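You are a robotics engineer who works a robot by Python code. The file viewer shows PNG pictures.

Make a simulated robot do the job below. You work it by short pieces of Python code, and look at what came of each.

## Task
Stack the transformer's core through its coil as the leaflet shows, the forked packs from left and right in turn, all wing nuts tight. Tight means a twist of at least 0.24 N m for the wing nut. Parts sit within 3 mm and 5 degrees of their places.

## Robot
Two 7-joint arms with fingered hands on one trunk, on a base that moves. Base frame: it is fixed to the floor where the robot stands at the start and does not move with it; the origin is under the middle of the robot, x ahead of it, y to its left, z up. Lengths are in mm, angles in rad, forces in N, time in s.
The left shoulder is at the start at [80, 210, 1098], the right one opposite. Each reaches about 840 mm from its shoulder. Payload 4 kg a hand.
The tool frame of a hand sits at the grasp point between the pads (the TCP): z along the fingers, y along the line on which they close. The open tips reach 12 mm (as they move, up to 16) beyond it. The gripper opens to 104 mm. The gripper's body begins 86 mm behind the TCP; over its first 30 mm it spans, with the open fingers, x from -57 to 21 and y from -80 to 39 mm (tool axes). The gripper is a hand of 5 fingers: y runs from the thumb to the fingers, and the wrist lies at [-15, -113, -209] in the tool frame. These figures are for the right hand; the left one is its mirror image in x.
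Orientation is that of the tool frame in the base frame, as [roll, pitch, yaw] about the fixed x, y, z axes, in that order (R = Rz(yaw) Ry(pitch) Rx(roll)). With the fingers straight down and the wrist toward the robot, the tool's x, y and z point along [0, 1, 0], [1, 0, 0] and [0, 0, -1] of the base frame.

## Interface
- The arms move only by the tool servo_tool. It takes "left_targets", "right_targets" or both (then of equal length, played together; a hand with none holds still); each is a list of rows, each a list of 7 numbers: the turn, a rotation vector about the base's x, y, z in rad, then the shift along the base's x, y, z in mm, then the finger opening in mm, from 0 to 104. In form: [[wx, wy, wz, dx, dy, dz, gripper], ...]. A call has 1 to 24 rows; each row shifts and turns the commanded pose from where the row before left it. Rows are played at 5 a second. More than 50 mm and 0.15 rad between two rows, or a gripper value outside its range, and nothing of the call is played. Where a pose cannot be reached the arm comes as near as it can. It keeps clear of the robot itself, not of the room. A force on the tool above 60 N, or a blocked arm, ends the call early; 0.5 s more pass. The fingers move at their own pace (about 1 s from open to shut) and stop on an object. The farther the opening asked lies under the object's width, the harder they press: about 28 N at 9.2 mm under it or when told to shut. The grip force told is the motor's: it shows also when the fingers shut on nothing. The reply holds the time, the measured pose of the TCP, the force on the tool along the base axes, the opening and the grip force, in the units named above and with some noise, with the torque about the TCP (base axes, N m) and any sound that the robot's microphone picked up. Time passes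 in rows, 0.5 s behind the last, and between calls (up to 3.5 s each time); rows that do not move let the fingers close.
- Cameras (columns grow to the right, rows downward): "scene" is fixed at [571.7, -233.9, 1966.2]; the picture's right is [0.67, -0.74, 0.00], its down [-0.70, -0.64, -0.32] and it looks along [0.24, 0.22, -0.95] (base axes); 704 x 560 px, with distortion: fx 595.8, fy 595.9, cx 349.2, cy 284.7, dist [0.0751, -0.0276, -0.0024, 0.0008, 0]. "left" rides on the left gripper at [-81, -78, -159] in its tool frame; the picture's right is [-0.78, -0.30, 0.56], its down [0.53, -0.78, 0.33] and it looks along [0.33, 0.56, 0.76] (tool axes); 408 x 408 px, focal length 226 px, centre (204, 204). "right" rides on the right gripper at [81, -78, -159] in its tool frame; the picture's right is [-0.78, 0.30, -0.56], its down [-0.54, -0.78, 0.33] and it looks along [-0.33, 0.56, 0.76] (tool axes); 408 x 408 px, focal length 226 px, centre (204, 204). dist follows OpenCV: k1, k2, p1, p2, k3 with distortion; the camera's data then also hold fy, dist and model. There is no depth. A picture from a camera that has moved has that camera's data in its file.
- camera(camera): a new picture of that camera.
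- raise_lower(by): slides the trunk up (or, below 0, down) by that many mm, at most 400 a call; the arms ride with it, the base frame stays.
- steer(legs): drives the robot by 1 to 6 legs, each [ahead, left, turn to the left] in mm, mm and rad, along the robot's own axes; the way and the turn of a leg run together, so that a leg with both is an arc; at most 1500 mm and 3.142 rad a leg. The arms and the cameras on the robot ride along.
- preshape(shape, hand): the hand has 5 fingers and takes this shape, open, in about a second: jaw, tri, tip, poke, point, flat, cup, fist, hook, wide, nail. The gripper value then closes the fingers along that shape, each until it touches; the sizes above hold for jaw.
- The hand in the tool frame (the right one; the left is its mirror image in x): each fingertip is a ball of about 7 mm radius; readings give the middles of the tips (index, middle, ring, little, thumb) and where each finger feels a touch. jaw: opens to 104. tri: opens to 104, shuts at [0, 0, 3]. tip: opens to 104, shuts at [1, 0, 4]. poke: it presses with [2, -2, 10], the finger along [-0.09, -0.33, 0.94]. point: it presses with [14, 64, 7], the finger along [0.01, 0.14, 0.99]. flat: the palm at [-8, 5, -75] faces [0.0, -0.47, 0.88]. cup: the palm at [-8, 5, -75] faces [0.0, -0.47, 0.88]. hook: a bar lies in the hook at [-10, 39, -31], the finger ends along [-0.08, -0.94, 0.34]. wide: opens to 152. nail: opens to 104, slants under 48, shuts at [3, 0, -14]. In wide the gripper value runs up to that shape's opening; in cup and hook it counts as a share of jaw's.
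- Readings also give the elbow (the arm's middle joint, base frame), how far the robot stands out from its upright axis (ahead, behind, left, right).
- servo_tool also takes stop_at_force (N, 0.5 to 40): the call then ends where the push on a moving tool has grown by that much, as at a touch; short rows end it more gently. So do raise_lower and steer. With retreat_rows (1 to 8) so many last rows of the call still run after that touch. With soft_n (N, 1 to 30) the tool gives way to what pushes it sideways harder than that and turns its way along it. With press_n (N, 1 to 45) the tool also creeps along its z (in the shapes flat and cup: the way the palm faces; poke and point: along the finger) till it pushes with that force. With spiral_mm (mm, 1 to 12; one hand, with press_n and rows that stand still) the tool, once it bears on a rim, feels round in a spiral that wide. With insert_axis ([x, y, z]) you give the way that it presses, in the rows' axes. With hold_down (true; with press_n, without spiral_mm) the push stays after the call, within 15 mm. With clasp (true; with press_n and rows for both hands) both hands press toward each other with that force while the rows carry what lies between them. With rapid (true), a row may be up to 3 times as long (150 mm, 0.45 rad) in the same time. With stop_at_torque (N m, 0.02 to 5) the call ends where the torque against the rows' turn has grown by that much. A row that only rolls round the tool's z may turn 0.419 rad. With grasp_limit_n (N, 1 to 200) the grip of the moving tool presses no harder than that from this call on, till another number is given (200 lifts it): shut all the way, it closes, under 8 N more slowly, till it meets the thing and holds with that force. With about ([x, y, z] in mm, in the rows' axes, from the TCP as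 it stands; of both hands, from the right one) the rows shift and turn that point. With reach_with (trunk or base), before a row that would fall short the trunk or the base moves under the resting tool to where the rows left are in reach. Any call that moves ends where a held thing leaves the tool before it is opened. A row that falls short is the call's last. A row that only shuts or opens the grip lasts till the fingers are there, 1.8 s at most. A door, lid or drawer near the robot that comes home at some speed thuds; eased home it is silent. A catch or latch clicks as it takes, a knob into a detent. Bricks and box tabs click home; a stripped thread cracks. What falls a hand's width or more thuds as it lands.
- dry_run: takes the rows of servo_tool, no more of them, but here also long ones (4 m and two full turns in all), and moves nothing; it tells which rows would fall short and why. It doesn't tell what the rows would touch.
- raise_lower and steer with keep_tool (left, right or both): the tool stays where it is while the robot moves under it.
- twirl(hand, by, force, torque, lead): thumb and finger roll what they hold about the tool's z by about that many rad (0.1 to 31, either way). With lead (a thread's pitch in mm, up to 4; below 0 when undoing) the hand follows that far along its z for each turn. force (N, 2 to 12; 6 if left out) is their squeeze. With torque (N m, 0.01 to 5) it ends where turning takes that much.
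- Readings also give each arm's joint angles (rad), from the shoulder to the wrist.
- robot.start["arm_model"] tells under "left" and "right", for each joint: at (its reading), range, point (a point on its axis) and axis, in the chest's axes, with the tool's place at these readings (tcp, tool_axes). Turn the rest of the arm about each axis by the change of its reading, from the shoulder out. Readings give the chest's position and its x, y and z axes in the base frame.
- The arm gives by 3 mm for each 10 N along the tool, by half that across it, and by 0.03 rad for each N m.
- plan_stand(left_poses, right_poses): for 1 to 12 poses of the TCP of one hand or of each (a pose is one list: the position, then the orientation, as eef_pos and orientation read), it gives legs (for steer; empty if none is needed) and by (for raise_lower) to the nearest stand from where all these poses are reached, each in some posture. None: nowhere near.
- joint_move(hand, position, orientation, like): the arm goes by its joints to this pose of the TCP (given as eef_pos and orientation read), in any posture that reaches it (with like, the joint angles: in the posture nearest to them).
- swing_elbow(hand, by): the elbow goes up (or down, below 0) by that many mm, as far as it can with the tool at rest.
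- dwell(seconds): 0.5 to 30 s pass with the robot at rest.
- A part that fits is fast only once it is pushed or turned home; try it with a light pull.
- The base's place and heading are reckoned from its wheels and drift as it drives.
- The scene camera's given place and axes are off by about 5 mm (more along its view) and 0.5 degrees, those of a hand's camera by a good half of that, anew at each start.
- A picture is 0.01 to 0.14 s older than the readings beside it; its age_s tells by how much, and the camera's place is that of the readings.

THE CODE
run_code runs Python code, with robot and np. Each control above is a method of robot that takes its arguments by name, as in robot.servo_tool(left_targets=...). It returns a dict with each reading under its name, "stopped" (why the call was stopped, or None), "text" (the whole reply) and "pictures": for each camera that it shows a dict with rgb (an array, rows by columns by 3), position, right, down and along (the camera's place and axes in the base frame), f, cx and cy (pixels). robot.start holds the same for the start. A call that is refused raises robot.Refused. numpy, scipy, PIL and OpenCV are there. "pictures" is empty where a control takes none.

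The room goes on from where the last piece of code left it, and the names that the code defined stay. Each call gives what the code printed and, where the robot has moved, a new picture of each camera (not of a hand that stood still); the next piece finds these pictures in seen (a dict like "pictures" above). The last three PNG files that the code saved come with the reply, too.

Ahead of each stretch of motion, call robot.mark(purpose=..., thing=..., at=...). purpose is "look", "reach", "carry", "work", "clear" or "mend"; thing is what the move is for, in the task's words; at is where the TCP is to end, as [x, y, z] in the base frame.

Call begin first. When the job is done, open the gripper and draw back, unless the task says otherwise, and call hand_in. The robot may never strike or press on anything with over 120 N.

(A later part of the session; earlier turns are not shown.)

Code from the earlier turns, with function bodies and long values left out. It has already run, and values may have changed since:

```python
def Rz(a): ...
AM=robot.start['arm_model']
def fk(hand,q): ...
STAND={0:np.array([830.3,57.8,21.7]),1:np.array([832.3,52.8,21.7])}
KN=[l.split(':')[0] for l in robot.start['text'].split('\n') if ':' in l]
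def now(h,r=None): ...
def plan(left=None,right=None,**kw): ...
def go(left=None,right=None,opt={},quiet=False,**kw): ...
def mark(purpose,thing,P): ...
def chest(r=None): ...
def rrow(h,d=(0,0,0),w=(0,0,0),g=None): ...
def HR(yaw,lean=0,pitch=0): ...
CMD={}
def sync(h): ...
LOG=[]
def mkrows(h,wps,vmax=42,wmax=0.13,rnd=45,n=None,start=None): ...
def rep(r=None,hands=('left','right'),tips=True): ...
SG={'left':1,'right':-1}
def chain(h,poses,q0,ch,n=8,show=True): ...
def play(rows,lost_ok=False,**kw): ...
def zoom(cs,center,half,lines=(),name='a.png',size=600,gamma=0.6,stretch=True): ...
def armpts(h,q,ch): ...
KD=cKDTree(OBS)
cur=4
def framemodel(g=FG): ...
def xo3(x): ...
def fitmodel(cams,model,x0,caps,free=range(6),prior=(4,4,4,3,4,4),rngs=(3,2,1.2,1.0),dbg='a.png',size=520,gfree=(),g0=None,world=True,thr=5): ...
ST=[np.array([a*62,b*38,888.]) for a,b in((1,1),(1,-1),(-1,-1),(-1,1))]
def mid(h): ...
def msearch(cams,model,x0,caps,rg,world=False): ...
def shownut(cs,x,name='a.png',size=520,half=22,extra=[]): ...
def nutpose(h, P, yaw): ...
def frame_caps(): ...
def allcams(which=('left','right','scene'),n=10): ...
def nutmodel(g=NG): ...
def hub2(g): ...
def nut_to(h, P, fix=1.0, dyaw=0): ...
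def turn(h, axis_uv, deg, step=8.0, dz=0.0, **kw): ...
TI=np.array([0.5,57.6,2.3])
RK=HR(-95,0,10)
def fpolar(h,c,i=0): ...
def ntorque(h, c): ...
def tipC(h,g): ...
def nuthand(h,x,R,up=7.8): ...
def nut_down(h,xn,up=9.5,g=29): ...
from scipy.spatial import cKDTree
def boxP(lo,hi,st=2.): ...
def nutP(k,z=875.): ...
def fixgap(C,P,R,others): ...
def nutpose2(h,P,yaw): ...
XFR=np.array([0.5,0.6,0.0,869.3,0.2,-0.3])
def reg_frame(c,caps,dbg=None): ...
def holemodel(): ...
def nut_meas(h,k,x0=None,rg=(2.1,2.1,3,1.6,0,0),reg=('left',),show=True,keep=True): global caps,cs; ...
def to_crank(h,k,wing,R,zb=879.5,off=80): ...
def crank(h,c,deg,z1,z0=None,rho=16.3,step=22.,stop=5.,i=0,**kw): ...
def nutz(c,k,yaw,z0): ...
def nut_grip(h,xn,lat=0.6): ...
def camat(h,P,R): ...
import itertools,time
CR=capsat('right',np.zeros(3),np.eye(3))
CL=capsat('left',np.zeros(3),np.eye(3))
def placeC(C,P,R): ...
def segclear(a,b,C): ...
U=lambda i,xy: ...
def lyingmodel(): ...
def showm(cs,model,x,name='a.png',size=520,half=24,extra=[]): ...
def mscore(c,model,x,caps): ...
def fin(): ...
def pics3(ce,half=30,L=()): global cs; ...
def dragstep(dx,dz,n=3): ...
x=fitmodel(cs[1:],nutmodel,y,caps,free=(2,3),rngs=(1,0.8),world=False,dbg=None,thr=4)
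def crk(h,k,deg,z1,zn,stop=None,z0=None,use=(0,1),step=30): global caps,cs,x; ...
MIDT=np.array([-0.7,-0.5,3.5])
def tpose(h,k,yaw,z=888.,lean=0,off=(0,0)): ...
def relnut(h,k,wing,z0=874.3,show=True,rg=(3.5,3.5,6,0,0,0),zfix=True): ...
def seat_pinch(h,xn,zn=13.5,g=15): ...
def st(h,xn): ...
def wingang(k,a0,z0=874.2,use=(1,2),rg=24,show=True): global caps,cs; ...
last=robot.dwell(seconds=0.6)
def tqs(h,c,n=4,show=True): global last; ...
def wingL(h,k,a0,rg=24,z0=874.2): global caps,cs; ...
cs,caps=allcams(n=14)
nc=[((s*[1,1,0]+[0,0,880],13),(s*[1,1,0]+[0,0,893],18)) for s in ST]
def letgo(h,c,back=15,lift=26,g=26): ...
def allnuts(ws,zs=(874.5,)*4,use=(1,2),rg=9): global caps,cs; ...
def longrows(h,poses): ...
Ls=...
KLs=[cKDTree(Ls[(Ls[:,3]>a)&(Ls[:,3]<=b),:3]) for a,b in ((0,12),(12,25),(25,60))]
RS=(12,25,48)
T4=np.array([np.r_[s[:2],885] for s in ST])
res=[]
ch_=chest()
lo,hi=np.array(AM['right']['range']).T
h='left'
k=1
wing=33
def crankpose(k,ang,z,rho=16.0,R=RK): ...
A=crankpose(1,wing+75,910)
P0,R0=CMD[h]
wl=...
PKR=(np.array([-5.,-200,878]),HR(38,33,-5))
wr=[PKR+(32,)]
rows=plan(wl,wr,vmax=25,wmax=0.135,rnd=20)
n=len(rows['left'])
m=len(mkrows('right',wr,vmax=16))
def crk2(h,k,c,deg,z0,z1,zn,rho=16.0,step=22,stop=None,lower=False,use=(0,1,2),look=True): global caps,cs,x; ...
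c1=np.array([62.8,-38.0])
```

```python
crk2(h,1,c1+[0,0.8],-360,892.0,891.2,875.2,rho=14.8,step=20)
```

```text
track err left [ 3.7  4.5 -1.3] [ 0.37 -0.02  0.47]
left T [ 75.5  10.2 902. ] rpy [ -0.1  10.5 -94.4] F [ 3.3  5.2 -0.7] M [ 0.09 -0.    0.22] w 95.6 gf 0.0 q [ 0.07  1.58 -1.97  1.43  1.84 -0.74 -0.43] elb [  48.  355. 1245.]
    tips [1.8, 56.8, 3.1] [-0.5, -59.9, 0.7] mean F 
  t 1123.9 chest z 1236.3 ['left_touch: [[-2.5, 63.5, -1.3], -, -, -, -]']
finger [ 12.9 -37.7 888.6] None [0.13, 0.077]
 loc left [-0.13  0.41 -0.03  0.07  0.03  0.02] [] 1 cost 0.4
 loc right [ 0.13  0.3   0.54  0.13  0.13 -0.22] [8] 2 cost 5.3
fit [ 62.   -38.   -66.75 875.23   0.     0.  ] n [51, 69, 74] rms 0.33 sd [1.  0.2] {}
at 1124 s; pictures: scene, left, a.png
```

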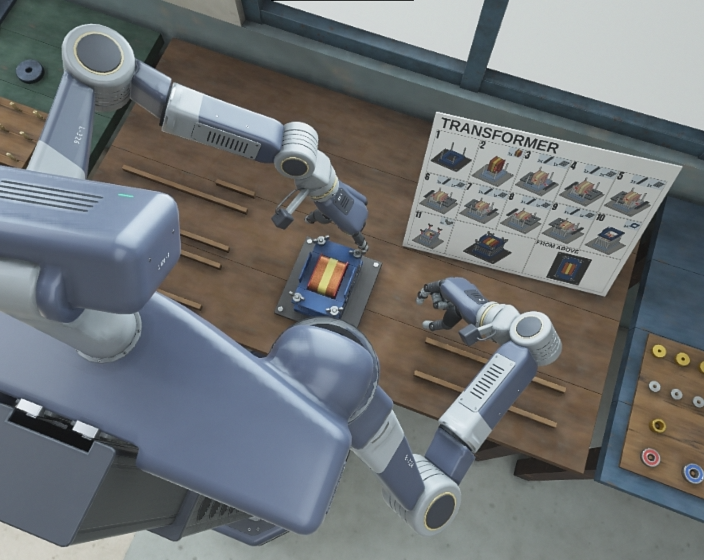

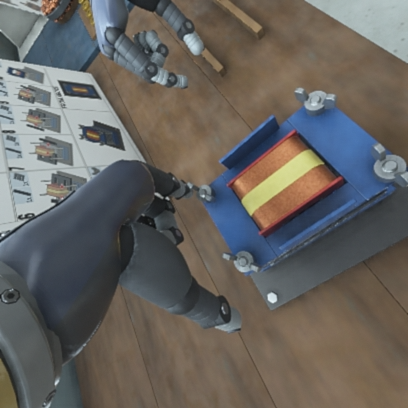

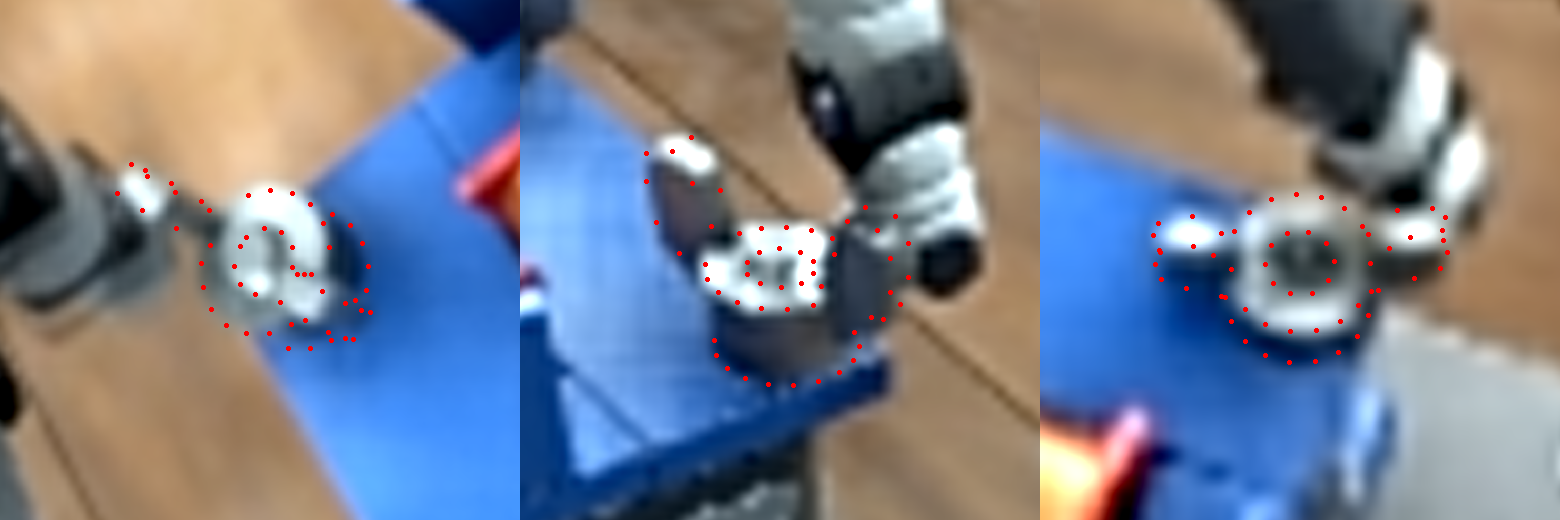

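```python
sync(h); P0,R0=CMD[h]; A=tpose(h,1,-4,z=902); mark('reach','wing nut (to tighten it)',A[0]-[0,0,19])
go(left=[(P0+[3,4,4],R0,104),(P0+[3,4,20],R0,98),(P0*0.45+A[0]*0.55+[0,0,18],HR(-50,0,4),50),(A[0]+[0,0,4],HR(-10),24),A+(21,)],vmax=16,wmax=0.135,rnd=6)
xn=relnut(h,1,-67,z0=875.2)
```

```text
track err left [-5.4 -5.2  2.2] [ 0.09 -0.27 -0.53]
left T [ 57.2 -42.6 907.7] rpy [ 0.1 -0.3 -4.5] F [-0.5 -0.2 -0.2] M [ 0.01 -0.01  0.01] w 23.4 gf 0.1 q [-0.35  1.62 -2.07  1.55  0.98 -1.3   2.04] elb [  37.  232. 1261.]
    tips [-0.5, 17.1, 3.4] [0.3, -19.2, 3.6] mean F 
  t 1128.4 chest z 1236.5 []
fit [ 60.72 -38.5  -72.48 875.2    0.     0.  ] n [86] rms 0.36 sd [0.1 0.2 1.1] {}
[[14.0, -4.5, 29.2], [-22.3, -4.5, 28.8]]
at 1128 s; pictures: scene, left, a.png
```

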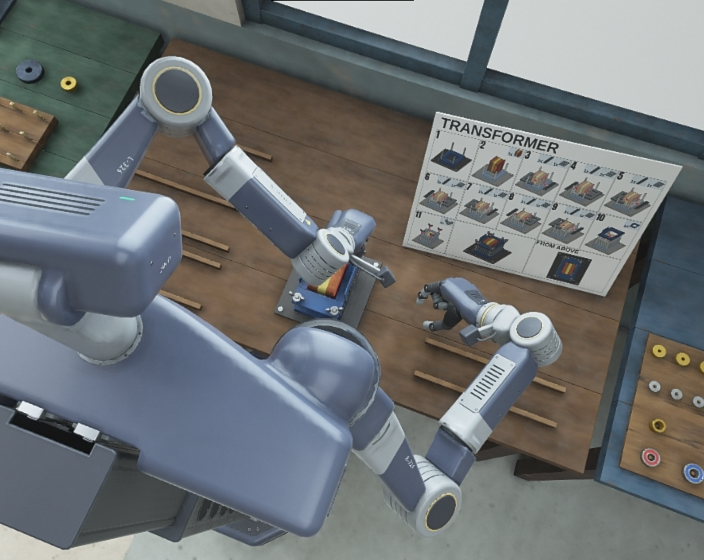

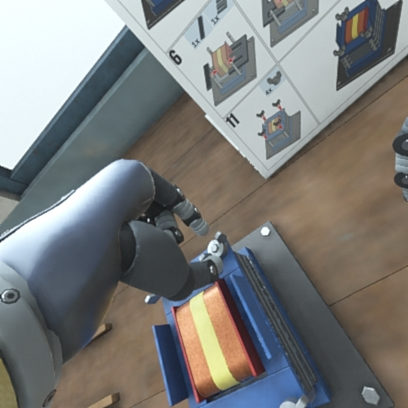

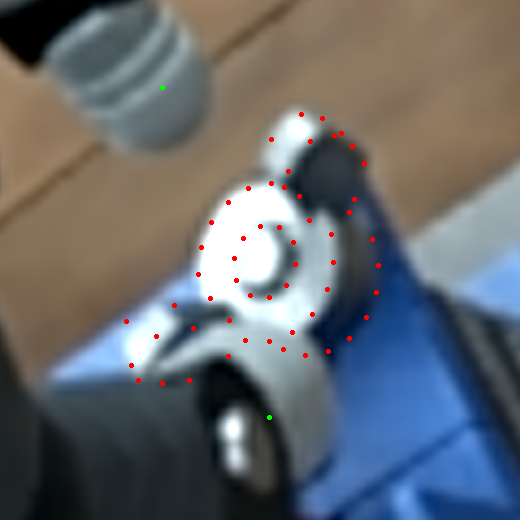

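```python
def down_to(h,xn,zn=7.6,bias=0.):
    P,R=now(h); tgt=xo3(xn)+bias*R[:,1]; d=tgt+[0,0,19]-(P+R@(MIDT*[SG[h],1,1]))
    play({h:[rrow(h,d*[0.45,0.45,0.25]),rrow(h,d*[0.4,0.4,0.4]),rrow(h,d*[0.15,0.15,0.35])]},quiet=True)
    P,R=now(h); d=tgt+[0,0,zn]-(P+R@(MIDT*[SG[h],1,1])); print(d.round(1)); n=6; f=np.array([.22,.22,.2,.16,.12,.08])
    play({h:[rrow(h,(d[0]*0.35*(i<2),d[1]*0.35*(i<2),d[2]*f[i])) for i in range(n)]},stop_at_force=3.0,quiet=True); print(last['stopped']); st(h,xn)
down_to(h,xn,bias=1.0); rep(hands=[h]); xq=relnut(h,1,-70,z0=875.2)
```

```text
[  0.1  -0.4 -13.8]
stopped in row 6 (left hand): the force on the tool changed by as much as was asked; the commanded pose now lies on the row's line, as far along as the tool got
tips [[19.8, 0.0, 8.4], [-14.9, 0.0, 8.7]] tool [-0.5, 17.1, 3.4] [-0.4, -17.6, 2.9] touch [None, None, None, None, [-3.6, -21.7, 12.1]] w 21.3 gf 0.1 tq [-0.009, -0.009]
left T [ 63.4 -38.2 886.9] rpy [ 0.  -0.3 -4.5] F [-0.5  0.4  3.6] M [ 0.01  0.07 -0.01] w 21.3 gf 0.1 q [-0.35  1.6  -2.11  1.52  0.96 -1.26  2.06] elb [  33.  228. 1248.]
    tips [-0.5, 17.1, 3.4] [-0.4, -17.6, 2.9] mean F 
  t 1131.2 chest z 1232.5 ['left_touch: [-, -, -, -, [-3.6, -21.7, 12.1]]', "stopped in row 6 (left hand): the force on the tool changed by as much as was asked; the commanded pose now lies on the row's line, as far along as the tool got"]
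fit [ 59.96 -39.43 -71.61 875.2    0.     0.  ] n [71] rms 0.34 sd [0.2 0.2 1.4] {}
[[20.4, 1.0, 8.4], [-14.3, 1.0, 8.7]]
at 1131 s; pictures: scene, left, a.png
```

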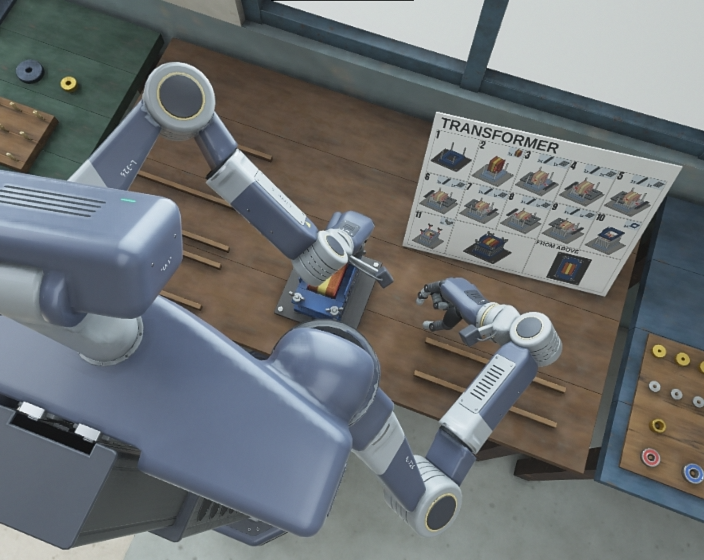

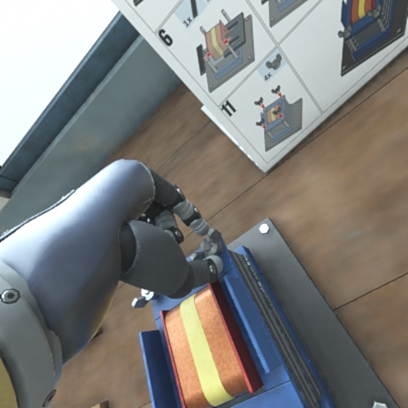

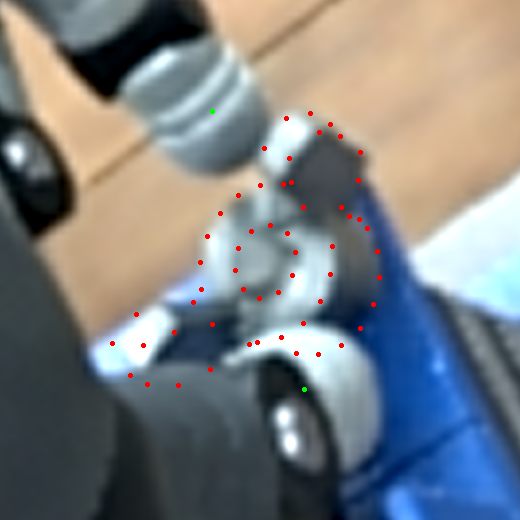

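```python
P,R=now(h); cc1=np.array([60.6,-38.8]); d=np.r_[cc1-(P+R@MIDT)[:2],0.5]
play({h:[rrow(h,d*0.5),rrow(h,d*0.5),rrow(h,g=0)]},grasp_limit_n=11,quiet=True); xn[:2]=cc1; st(h,xn)
mark('work','wing nut (tighten it)',now(h)[0])
cm=mid(h)[:2]; print(cm)
turn(h,(cm+cc1)/2,-70,step=4.5,stop_at_torque=0.25); st(h,xn); print(tqs(h,cc1,2)); y=wingL(h,1,-102,rg=15,z0=875)
```

```text
tips [[10.5, 2.1, 7.0], [-14.5, 2.1, 7.9]] tool [-1.4, 11.5, 3.7] [0.1, -13.4, 2.8] touch [[-1.7, 8.3, 4.1], None, None, None, [0.5, -8.6, 3.5]] w 11.1 gf 11.0 tq [0.054]
[ 58.89738467 -36.47386385]
left T [ 63.7 -39.3 886. ] rpy [  0.1  -0.3 -74.3] F [ 2.  -0.1  0.6] M [-0.05 -0.02  0.11] w 11.2 gf 11.3 q [-0.1   1.74 -2.31  1.55  1.31 -0.24  0.64] elb [  46.  301. 1296.]
    tips [-1.4, 11.5, 3.7] [0.2, -12.0, 2.0] mean F 
  t 1136.7 chest z 1231.1 ['left_touch: [[-2.9, 8.8, 3.7], -, -, -, [0.3, -8.0, 2.2]]']
tips [[12.7, 2.3, 7.2], [-10.8, 2.3, 8.7]] tool [-1.4, 11.5, 3.7] [0.2, -12.0, 2.0] touch [[-2.9, 8.8, 3.7], None, None, None, [0.3, -8.0, 2.2]] w 11.2 gf 11.3 tq [0.111]
[ 63.7 -39.3 885.9] F [ 2.6 -0.8  0.2] mean [ 2.1 -0.4 -0.3] tq 0.079 [-1.4, 11.5, 3.7] [0.2, -12.0, 2.0] 10.6
[ 63.7 -39.2 885.9] F [ 2.3  0.5 -0.7] mean [ 2.4 -0.4  0.1] tq 0.133 [-1.4, 11.5, 3.7] [0.2, -12.0, 2.0] 11.5
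0.106
 loc left [ 0.08  0.13  0.07  0.02 -0.02  0.01] [] 1 cost 0.1
 loc right [ 0.36  0.2   0.19  0.06  0.11 -0.29] [8] 2 cost 5.1
fit [  62.39  -38.52 -122.99  875.      0.      0.  ] n [53] rms 0.34 sd [0.2 0.3 1.6] {}
tips line -78.1
at 1138 s; pictures: scene, left, a.png
```

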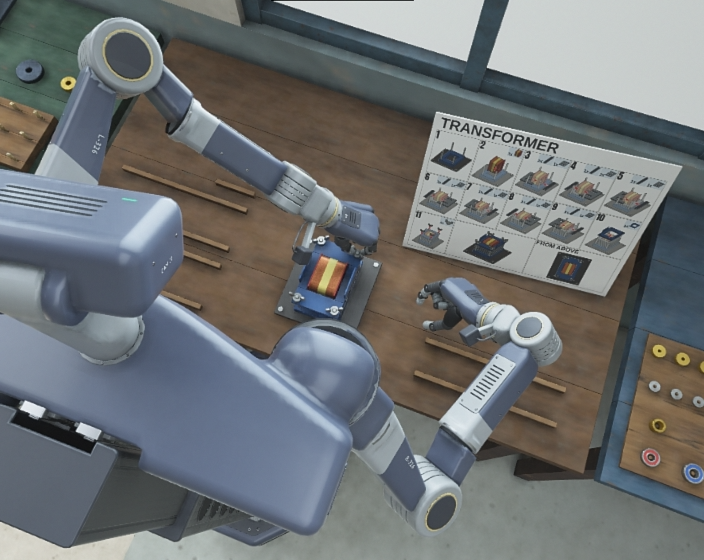

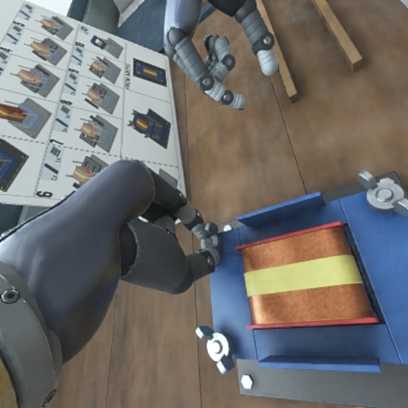

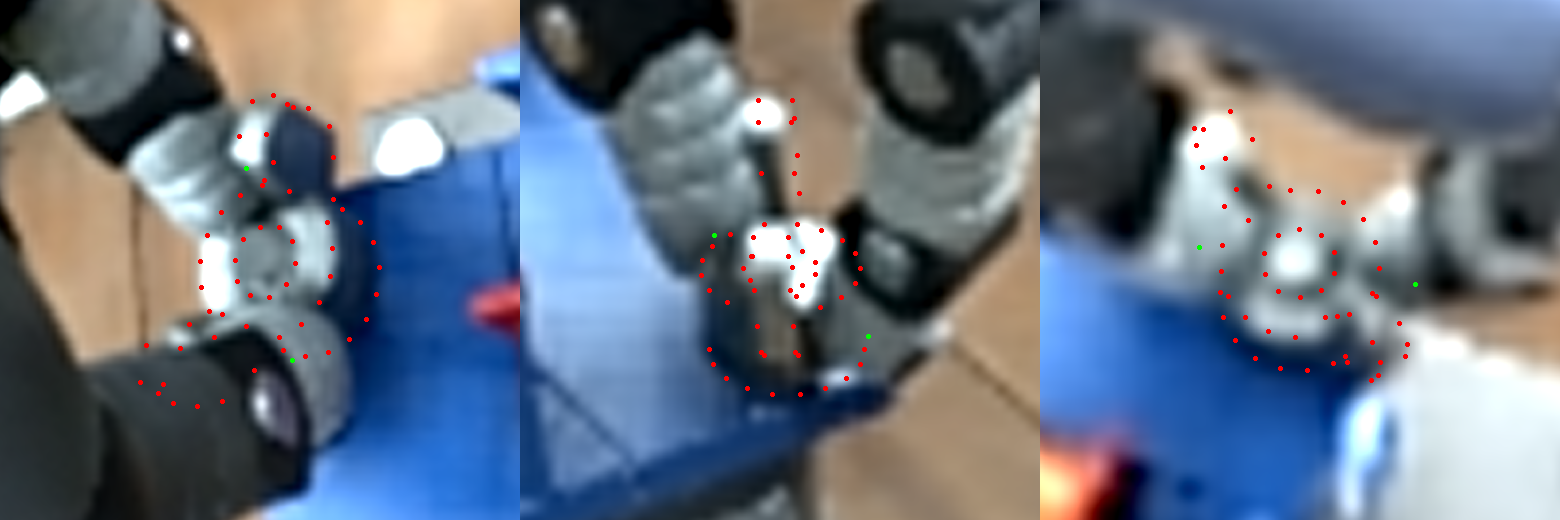

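```python
r=robot.dry_run(left_targets=[rrow(h,(0,0,0),(0,0,-6.5))]*24); print(r['text'][:260])
if 'row 1,' not in r['text'] and not any(('row %d:'%i) in r['text'] for i in range(1,13)):
    turn(h,[62.3,-38.5],-75,step=4.5,stop_at_torque=0.22); st(h,xn); print(tqs(h,[62.3,-38.5],2)); y=wingL(h,1,-185,rg=18,z0=874.8)
```

```text
left hand would fall short: row 24 (row 24: joint 4, 7 at its end (1 is at the shoulder); short by 0.0 mm and 0.105 rad; another posture of the arm reaches the last pose; with reach_with the robot looks for a place from which the rows are in reach)
left finger
left T [ 60.7 -39.7 886.4] rpy [   0.    -0.7 -149.3] F [ 0.8 -2.9  1.7] M [-0.01 -0.03  0.12] w 11.6 gf 11.0 q [-0.21  1.34 -1.69  0.83  2.15 -1.36 -1.7 ] elb [  42.  271. 1164.]
    tips [-1.4, 11.5, 3.7] [-1.2, -12.7, 1.8] mean F 
  t 1141.4 chest z 1233.8 ['left_touch: [[-2.1, 9.1, 3.7], -, -, -, [2.1, -9.4, 2.1]]']
tips [[12.0, -0.5, 7.6], [-12.2, -0.5, 9.2]] tool [-1.4, 11.5, 3.7] [-1.2, -12.7, 1.8] touch [[-2.1, 9.1, 3.7], None, None, None, [2.1, -9.4, 2.1]] w 11.6 gf 11.0 tq [0.121]
[ 60.5 -39.8 886.4] F [ 1.6 -3.5  0.9] mean [ 1.6 -2.7  1.5] tq 0.138 [-1.4, 11.5, 3.7] [-0.6, -11.5, 3.2] 10.9
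[ 60.5 -39.7 886.5] F [ 1.3 -2.5  1.2] mean [ 1.7 -2.9  1.6] tq 0.146 [-1.4, 11.5, 3.7] [-0.6, -11.5, 3.2] 11.0
0.142
 loc left [-0.74  0.63 -0.08  0.09  0.12 -0.15] [10] 2 cost 7.1
 loc right [ 0.39  0.23  0.24  0.08  0.1  -0.31] [8] 2 cost 4.7
fit [  62.46  -38.15 -178.35  874.8     0.      0.  ] n [35] rms 0.21 sd [0.3 0.3 2.3] {}
tips line -151.3
at 1142 s; pictures: scene, left, a.png
```

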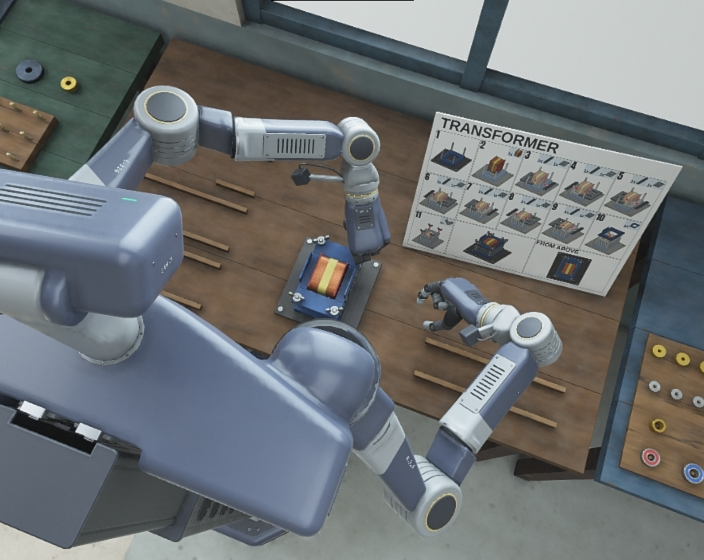

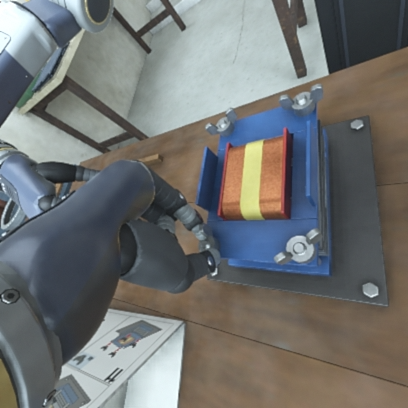

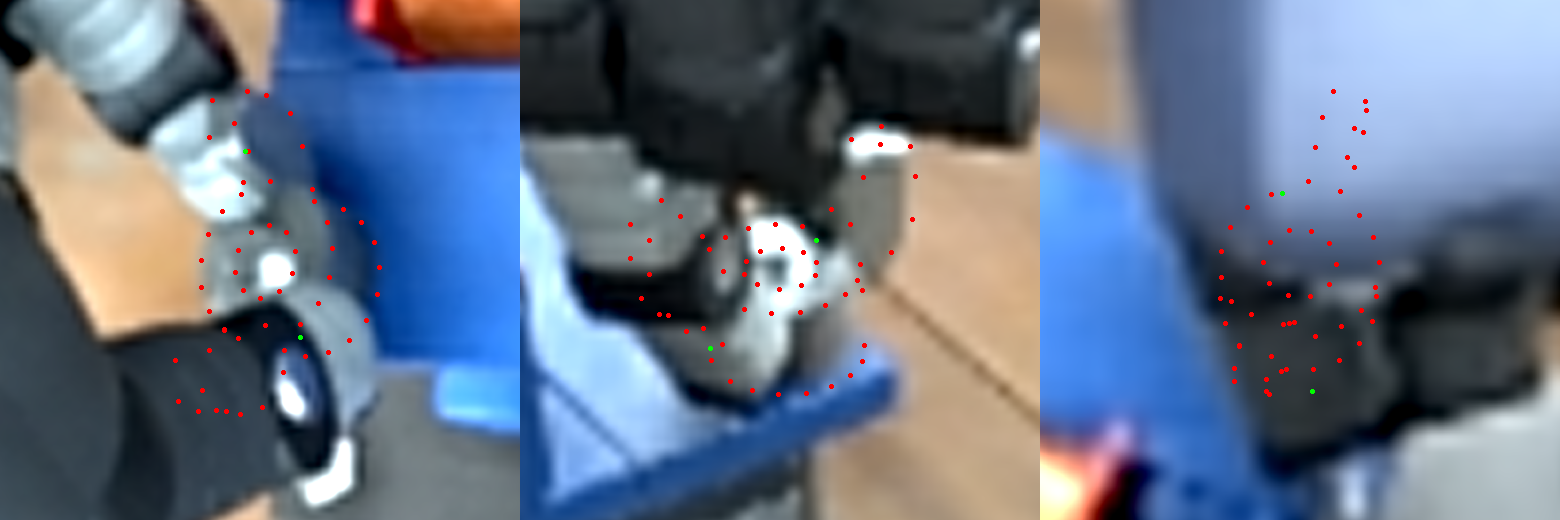

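```python
turn(h,[62.3,-38.5],-36,step=4.0,stop_at_torque=0.2,stop_at_force=7); st(h,xn); print(tqs(h,[62.3,-38.5],2)); y=wingL(h,1,-212,rg=9,z0=874.6)
zoom(cs[:2],[45,-38,890],42,name='b.png',size=700,gamma=0.6)
```

```text
left T [ 60.5 -40.3 885.7] rpy [  0.4  -0.6 174.8] F [ 0.2 -6.   0.2] M [-0.02 -0.05  0.24] w 7.6 gf 10.8 q [-0.53  1.35 -1.7   0.39  2.09 -1.76 -2.32] elb [  15.  182. 1169.]
    tips [-1.3, 11.0, 4.2] [-0.6, -11.5, 3.2] mean F 
  t 1145.4 chest z 1234.8 ['left_touch: [[-3.1, 10.3, 4.1], -, -, -, [1.4, -9.3, 3.1]]']
tips [[11.0, 0.6, 6.4], [-11.6, 0.6, 7.2]] tool [-1.3, 11.0, 4.2] [-0.6, -11.5, 3.2] touch [[-3.1, 10.3, 4.1], None, None, None, [1.4, -9.3, 3.1]] w 7.6 gf 10.8 tq [0.241]
[ 60.5 -40.3 885.7] F [ 1.  -6.9 -0.2] mean [ 0.7 -6.4  0.3] tq 0.254 [-1.3, 11.0, 4.2] [-0.6, -11.5, 3.2] 10.6
[ 60.5 -40.3 885.7] F [ 0.7 -6.1 -0.5] mean [ 0.6 -6.8  0.2] tq 0.282 [-1.3, 11.0, 4.2] [-0.6, -11.5, 3.2] 10.7
0.268
 loc left [ 0.44  0.7   0.31  0.1   0.03 -0.16] [31] 3 cost 3.8
 loc right [ 0.38  0.22  0.14  0.06  0.09 -0.27] [8] 2 cost 4.7
fit [  63.49  -38.03 -208.78  874.6     0.      0.  ] n [20] rms 0.27 sd [0.8 0.5 3.2] {}
tips line 173.0
at 1146 s; pictures: scene, left, a.png, b.png
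```

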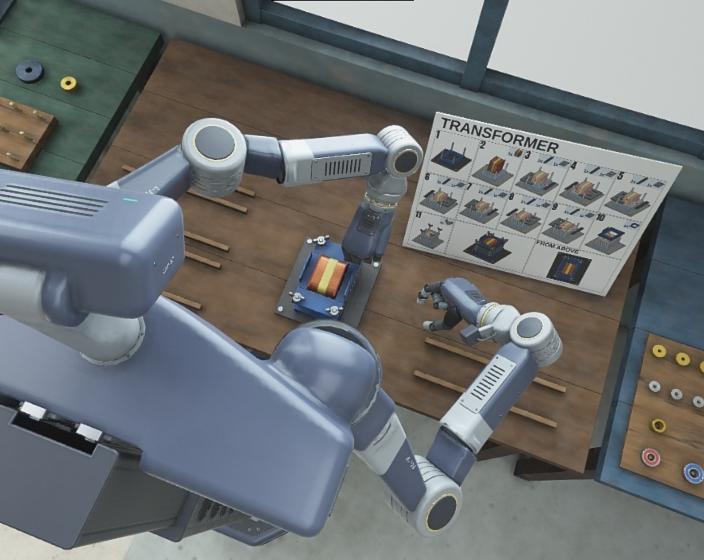

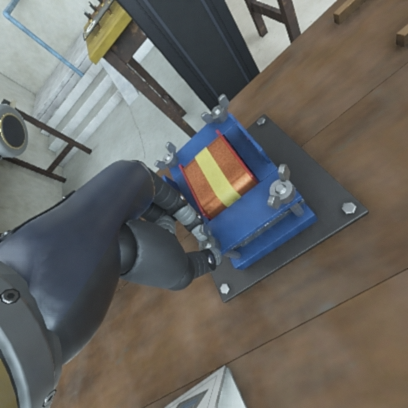

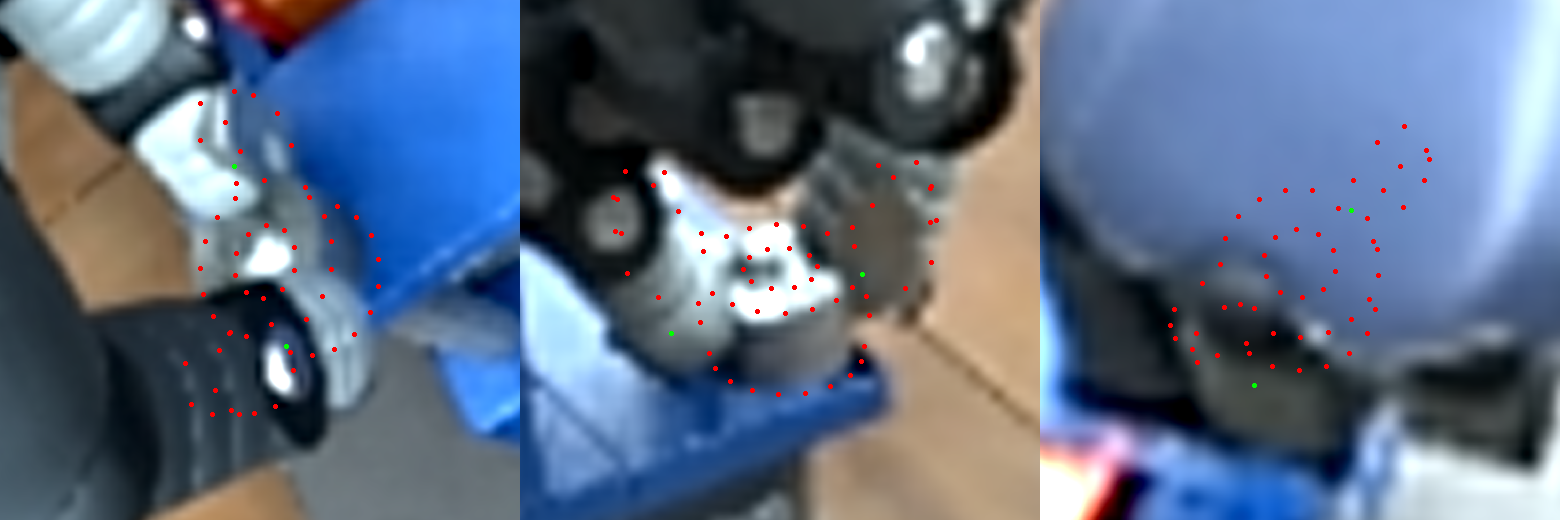

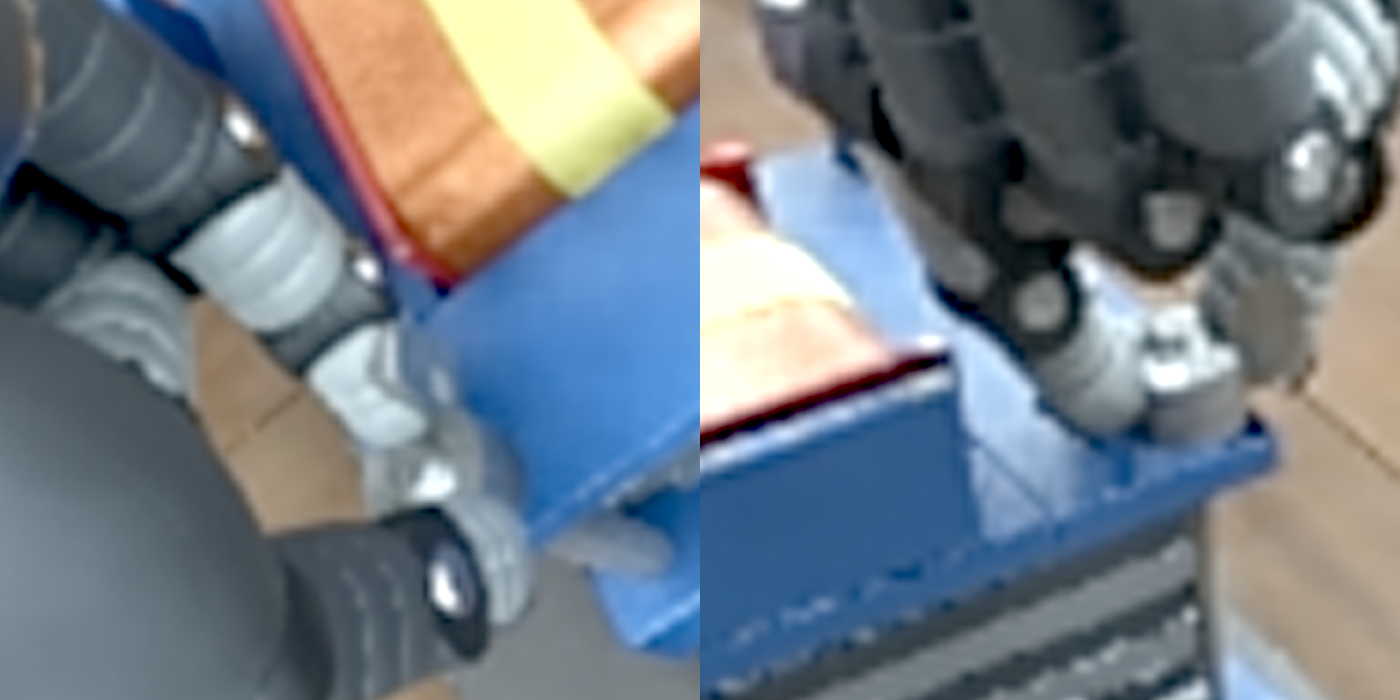

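```python
turn(h,[62.0,-38.8],-20,step=1.6,stop_at_torque=0.13,grasp_limit_n=13); st(h,xn); print(tqs(h,[62.3,-38.5],2)); y=wingL(h,1,-213,rg=9,z0=874.6)
```

```text
left T [ 58.3 -40.1 886.5] rpy [  0.2  -0.5 154.9] F [ 0.3 -7.   0.1] M [-0.07 -0.01  0.31] w 6.4 gf 12.6 q [-0.71  1.35 -1.74  0.17  1.98 -1.91 -2.69] elb [ -15.  137. 1170.]
    tips [-0.6, 10.1, 3.5] [-3.1, -12.0, 3.7] mean F 
  t 1149.5 chest z 1234.8 ['left_touch: [[-2.9, 9.3, 4.3], -, -, -, [0.3, -10.5, 2.5]]']
tips [[11.8, 0.3, 7.9], [-10.4, 0.3, 7.5]] tool [-0.6, 10.1, 3.5] [-3.1, -12.0, 3.7] touch [[-2.9, 9.3, 4.3], None, None, None, [0.3, -10.5, 2.5]] w 6.4 gf 12.6 tq [0.327]
[ 60.2 -37.5 886.1] F [-0.2 -4.4  0.7] mean [-1.5 -6.5  1.2] tq 0.189 [-0.6, 10.1, 3.5] [2.1, -11.5, 2.3] 13.6
[ 60.2 -37.9 886. ] F [ 1.3 -3.6  1. ] mean [-1.5 -7.4  0.7] tq 0.167 [-0.4, 8.5, 3.1] [1.4, -10.6, 2.9] 13.0
0.178
 loc left [ 0.07  0.76 -0.02  0.08 -0.01 -0.15] [31] 2 cost 2.1
 loc right [ 0.09 -0.11  0.1  -0.    0.14 -0.21] [8] 2 cost 4.0
fit [  62.33  -38.89 -219.99  874.6     0.      0.  ] n [23] rms 0.3 sd [0.7 0.5 5.8] {}
tips line 149.6
at 1150 s; pictures: scene, left, a.png
```

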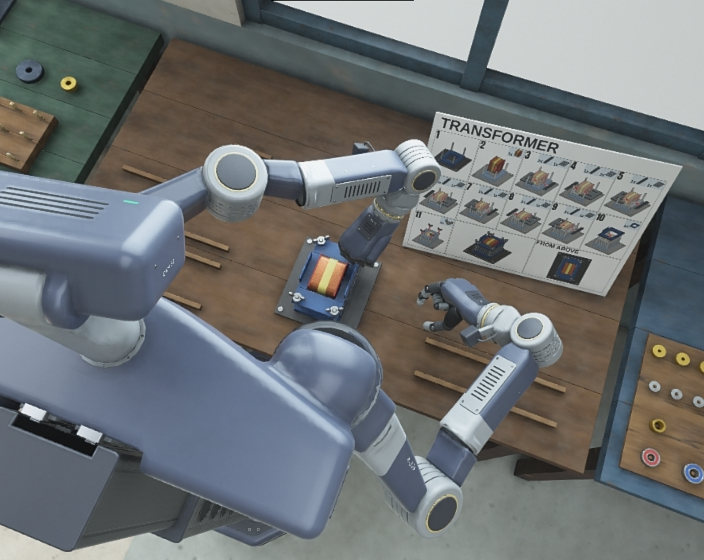

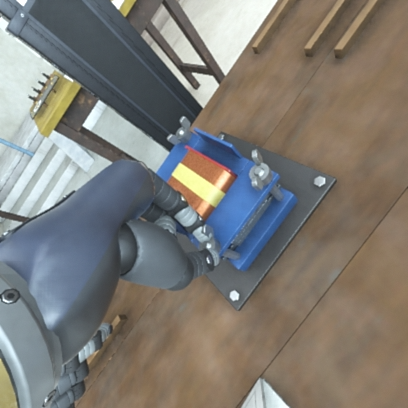

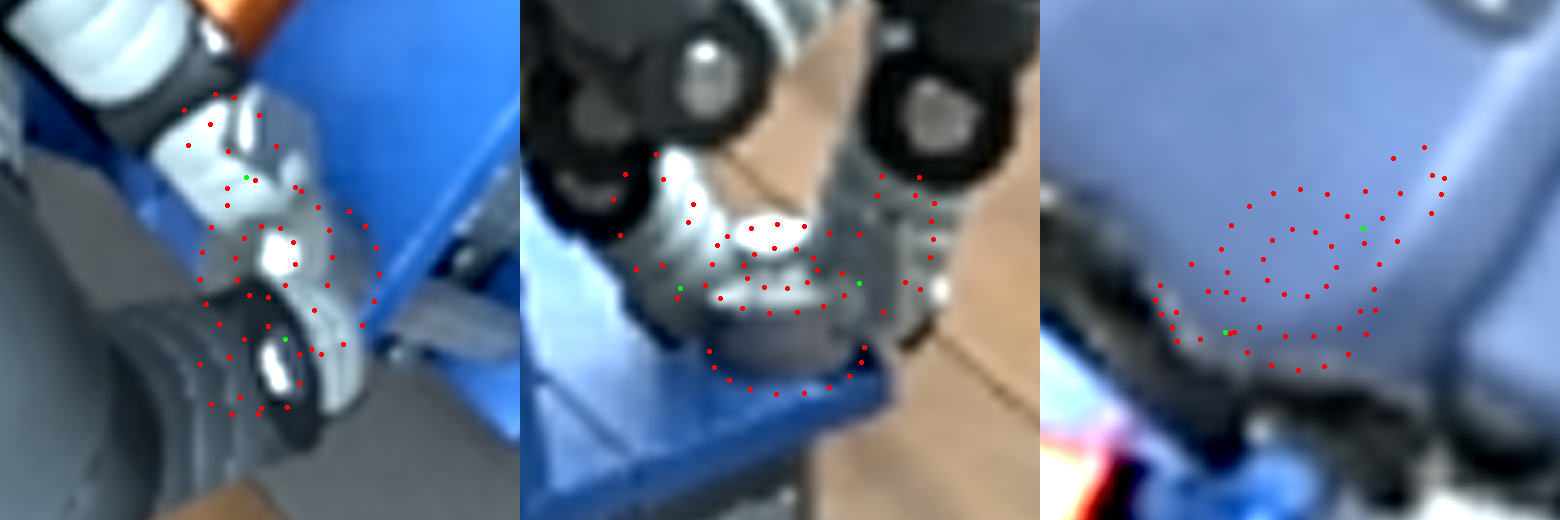

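```python
print([l for l in last['text'].split('\n') if not any(l.startswith(k_) for k_ in KN)]); print([l for l in LOG[-1][2].split('\n') if not any(l.startswith(k_) for k_ in KN)])
r=robot.dry_run(left_targets=[rrow(h,(0,0,0),(0,0,-1.5))]*20); print(r['text'][:300])
xf=fitmodel(cs[1:],framemodel,XFR,caps+nc,rngs=(3,2,1.2,1),prior=(2,2,0.4,1.5,0.4,0.4),dbg=None)
```

```text
['left_mean force: [1.33, -7.44, 0.74]', 'left_touch: [[-1.8, 6.9, 2.5], -, -, -, [1.8, -9.0, 3.2]]', 'right_mean force: [0.07, -0.07, 0.01]']
['left_touch: [[-2.9, 9.3, 4.3], -, -, -, [0.3, -10.5, 2.5]]', "left joints allow a turn about the tool's z of: [0.349, -2.094]"]
every row is in reach
left fingertips at the last pose, as now bent (base frame): [[898.0, 49.0, 883.0], [902.0, 36.0, 944.0], [895.0, 20.0, 952.0], [889.0, 10.0, 956.0], [913.0, 36.0, 883.0]]
fit [ -0.52  -0.96  -0.39 868.87  -0.28  -0.31] n [224, 235] rms 0.29 sd [0.1 0.2 0.2 0.1 0.1 0.2] {}
at 1150 s; pictures: scene
```

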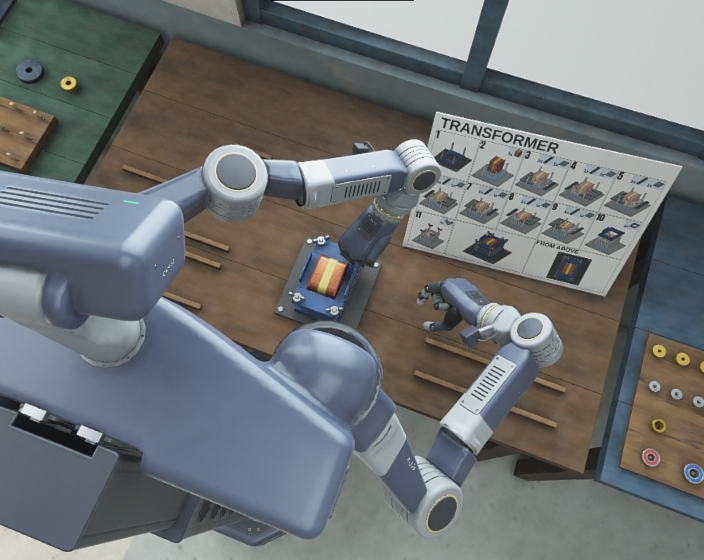

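```python
def extra():
    return [l for l in last['text'].split('\n') if not any(l.startswith(k_) for k_ in KN) and not any(s_ in l for s_ in ('mean force','_touch','joints allow'))]
def tqs(h,c,n=2,show=True):
    global last
    o=[]
    for i in range(n):
        last=robot.dwell(seconds=0.5); Z=Rz(-np.radians(STAND[cur][2])); o.append(ntorque(h,c)[0])
        if show: print(now(h)[0].round(1),'mean',(Z@last[h+'_mean force']).round(1),'tq',o[-1],last[h+'_fingertips'][0],last[h+'_fingertips'][4],last[h+'_gripper_force'],extra())
    return round(float(np.mean(o)),3)
turn(h,[62.0,-38.8],-20,step=1.8,stop_at_torque=0.19); st(h,xn); print(tqs(h,[62.3,-38.5],2)); y=wingL(h,1,-238,rg=9,z0=874.6)
```

```text
left T [ 58.1 -40.7 885. ] rpy [  1.1  -0.  135.9] F [ 0.3 -4.4 -0.3] M [ 0.01 -0.03  0.2 ] w 4.5 gf 13.1 q [-0.8   1.35 -1.78  0.12  1.87 -1.96 -2.99] elb [ -33.  117. 1167.]
    tips [-0.6, 9.4, 3.7] [-4.2, -10.3, 2.7] mean F 
  t 1153.8 chest z 1234.6 ['left_touch: [[-1.7, 9.2, 3.3], -, -, -, [-1.8, -9.6, 3.5]]', 'stopped in row 12 (left hand): the torque grew by the amount asked; the commanded pose is now the measured one']
tips [[10.1, 0.7, 6.1], [-9.9, 0.7, 7.0]] tool [-0.6, 9.4, 3.7] [-4.2, -10.3, 2.7] touch [[-1.7, 9.2, 3.3], None, None, None, [-1.8, -9.6, 3.5]] w 4.5 gf 13.1 tq [0.211]
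[ 57.9 -40.8 885.1] mean [ 2.5 -1.9  0.1] tq 0.224 [-0.4, 7.9, 3.7] [-4.2, -10.3, 2.7] 13.3 []
[ 58.  -40.8 885.1] mean [ 2.7 -1.2 -0. ] tq 0.183 [-0.4, 7.9, 3.7] [-4.2, -10.3, 2.7] 12.8 []
0.204
 loc left [ 0.71  1.7  -0.3   0.16 -0.13 -0.25] [31] 2 cost 6.1
 loc right [ 0.01  0.16  0.1   0.04  0.19 -0.19] [8] 2 cost 4.1
fit [  62.87  -39.51 -231.63  874.6     0.      0.  ] n [20] rms 0.22 sd [0.6 0.3 2.9] {}
tips line 147.9
at 1155 s; pictures: scene, left, a.png
```

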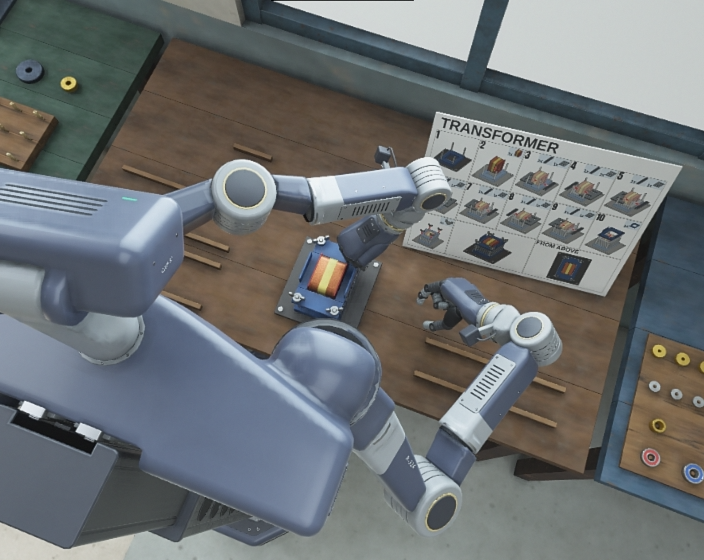

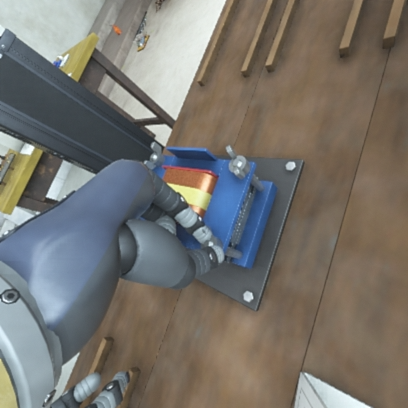

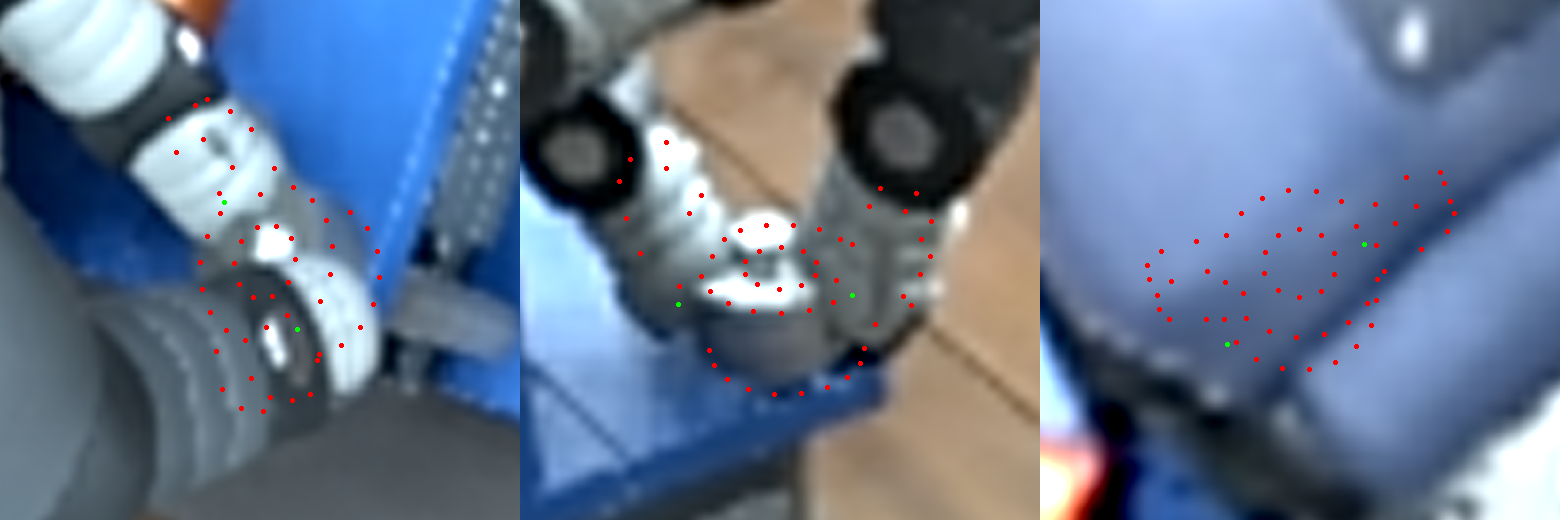

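```python
mark('clear','wing nut (tight)',now(h)[0]+[0,0,30])
letgo(h,[62,-38.5],back=21)
N4=allnuts([-48,-232,114,-95],zs=(875.3,874.6,875,874.3),use=(0,1,2),rg=12); shownut(cs,N4[1],half=28)
xf=fitmodel(cs,framemodel,XFR,caps+nc,rngs=(3,2,1.2,1),prior=(2,2,0.4,1.5,0.4,0.4),dbg=None)
```

```text
track err left [-2.3 -0.9  2. ] [ 0.56 -0.12 -0.32]
left T [ 58.1 -40.  913. ] rpy [  0.6  -0.  167.5] F [ 0.4  0.  -0.3] M [-0.02 -0.    0.01] w 26.4 gf 0.0 q [-0.55  1.4  -1.66  0.42  2.02 -1.84 -2.38] elb [  18.  179. 1177.]
    tips [0.1, 21.1, 4.3] [-0.3, -21.0, 3.0] mean F 
  t 1157.7 chest z 1233.3 []
 loc left [ 0.45  0.99  0.33  0.16  0.01 -0.21] [31] 3 cost 4.8
 loc right [ 0.02  0.24  0.14  0.06  0.19 -0.2 ] [8] 2 cost 4.7
fit [ 62.    38.   -48.81 876.97   0.     0.  ] n [52, 1, 71] rms 0.4 sd [1.2 0.4] {}
fit [  62.    -38.   -241.21  875.83    0.      0.  ] n [65, 76] rms 0.31 sd [1.3 0.2] {}
fit [-62.   -38.   114.11 875.76   0.     0.  ] n [27, 72, 74] rms 0.31 sd [0.8 0.2] {}
fit [-62.    38.   -91.69 875.25   0.     0.  ] n [68, 85, 69] rms 0.36 sd [0.8 0.2] {}
fit [ -0.79  -1.35  -0.28 869.64  -0.04  -0.02] n [175, 238, 271] rms 0.32 sd [0.1 0.1 0.1 0.1 0.2 0.1] {}
at 1158 s; pictures: scene, left, a.png
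```

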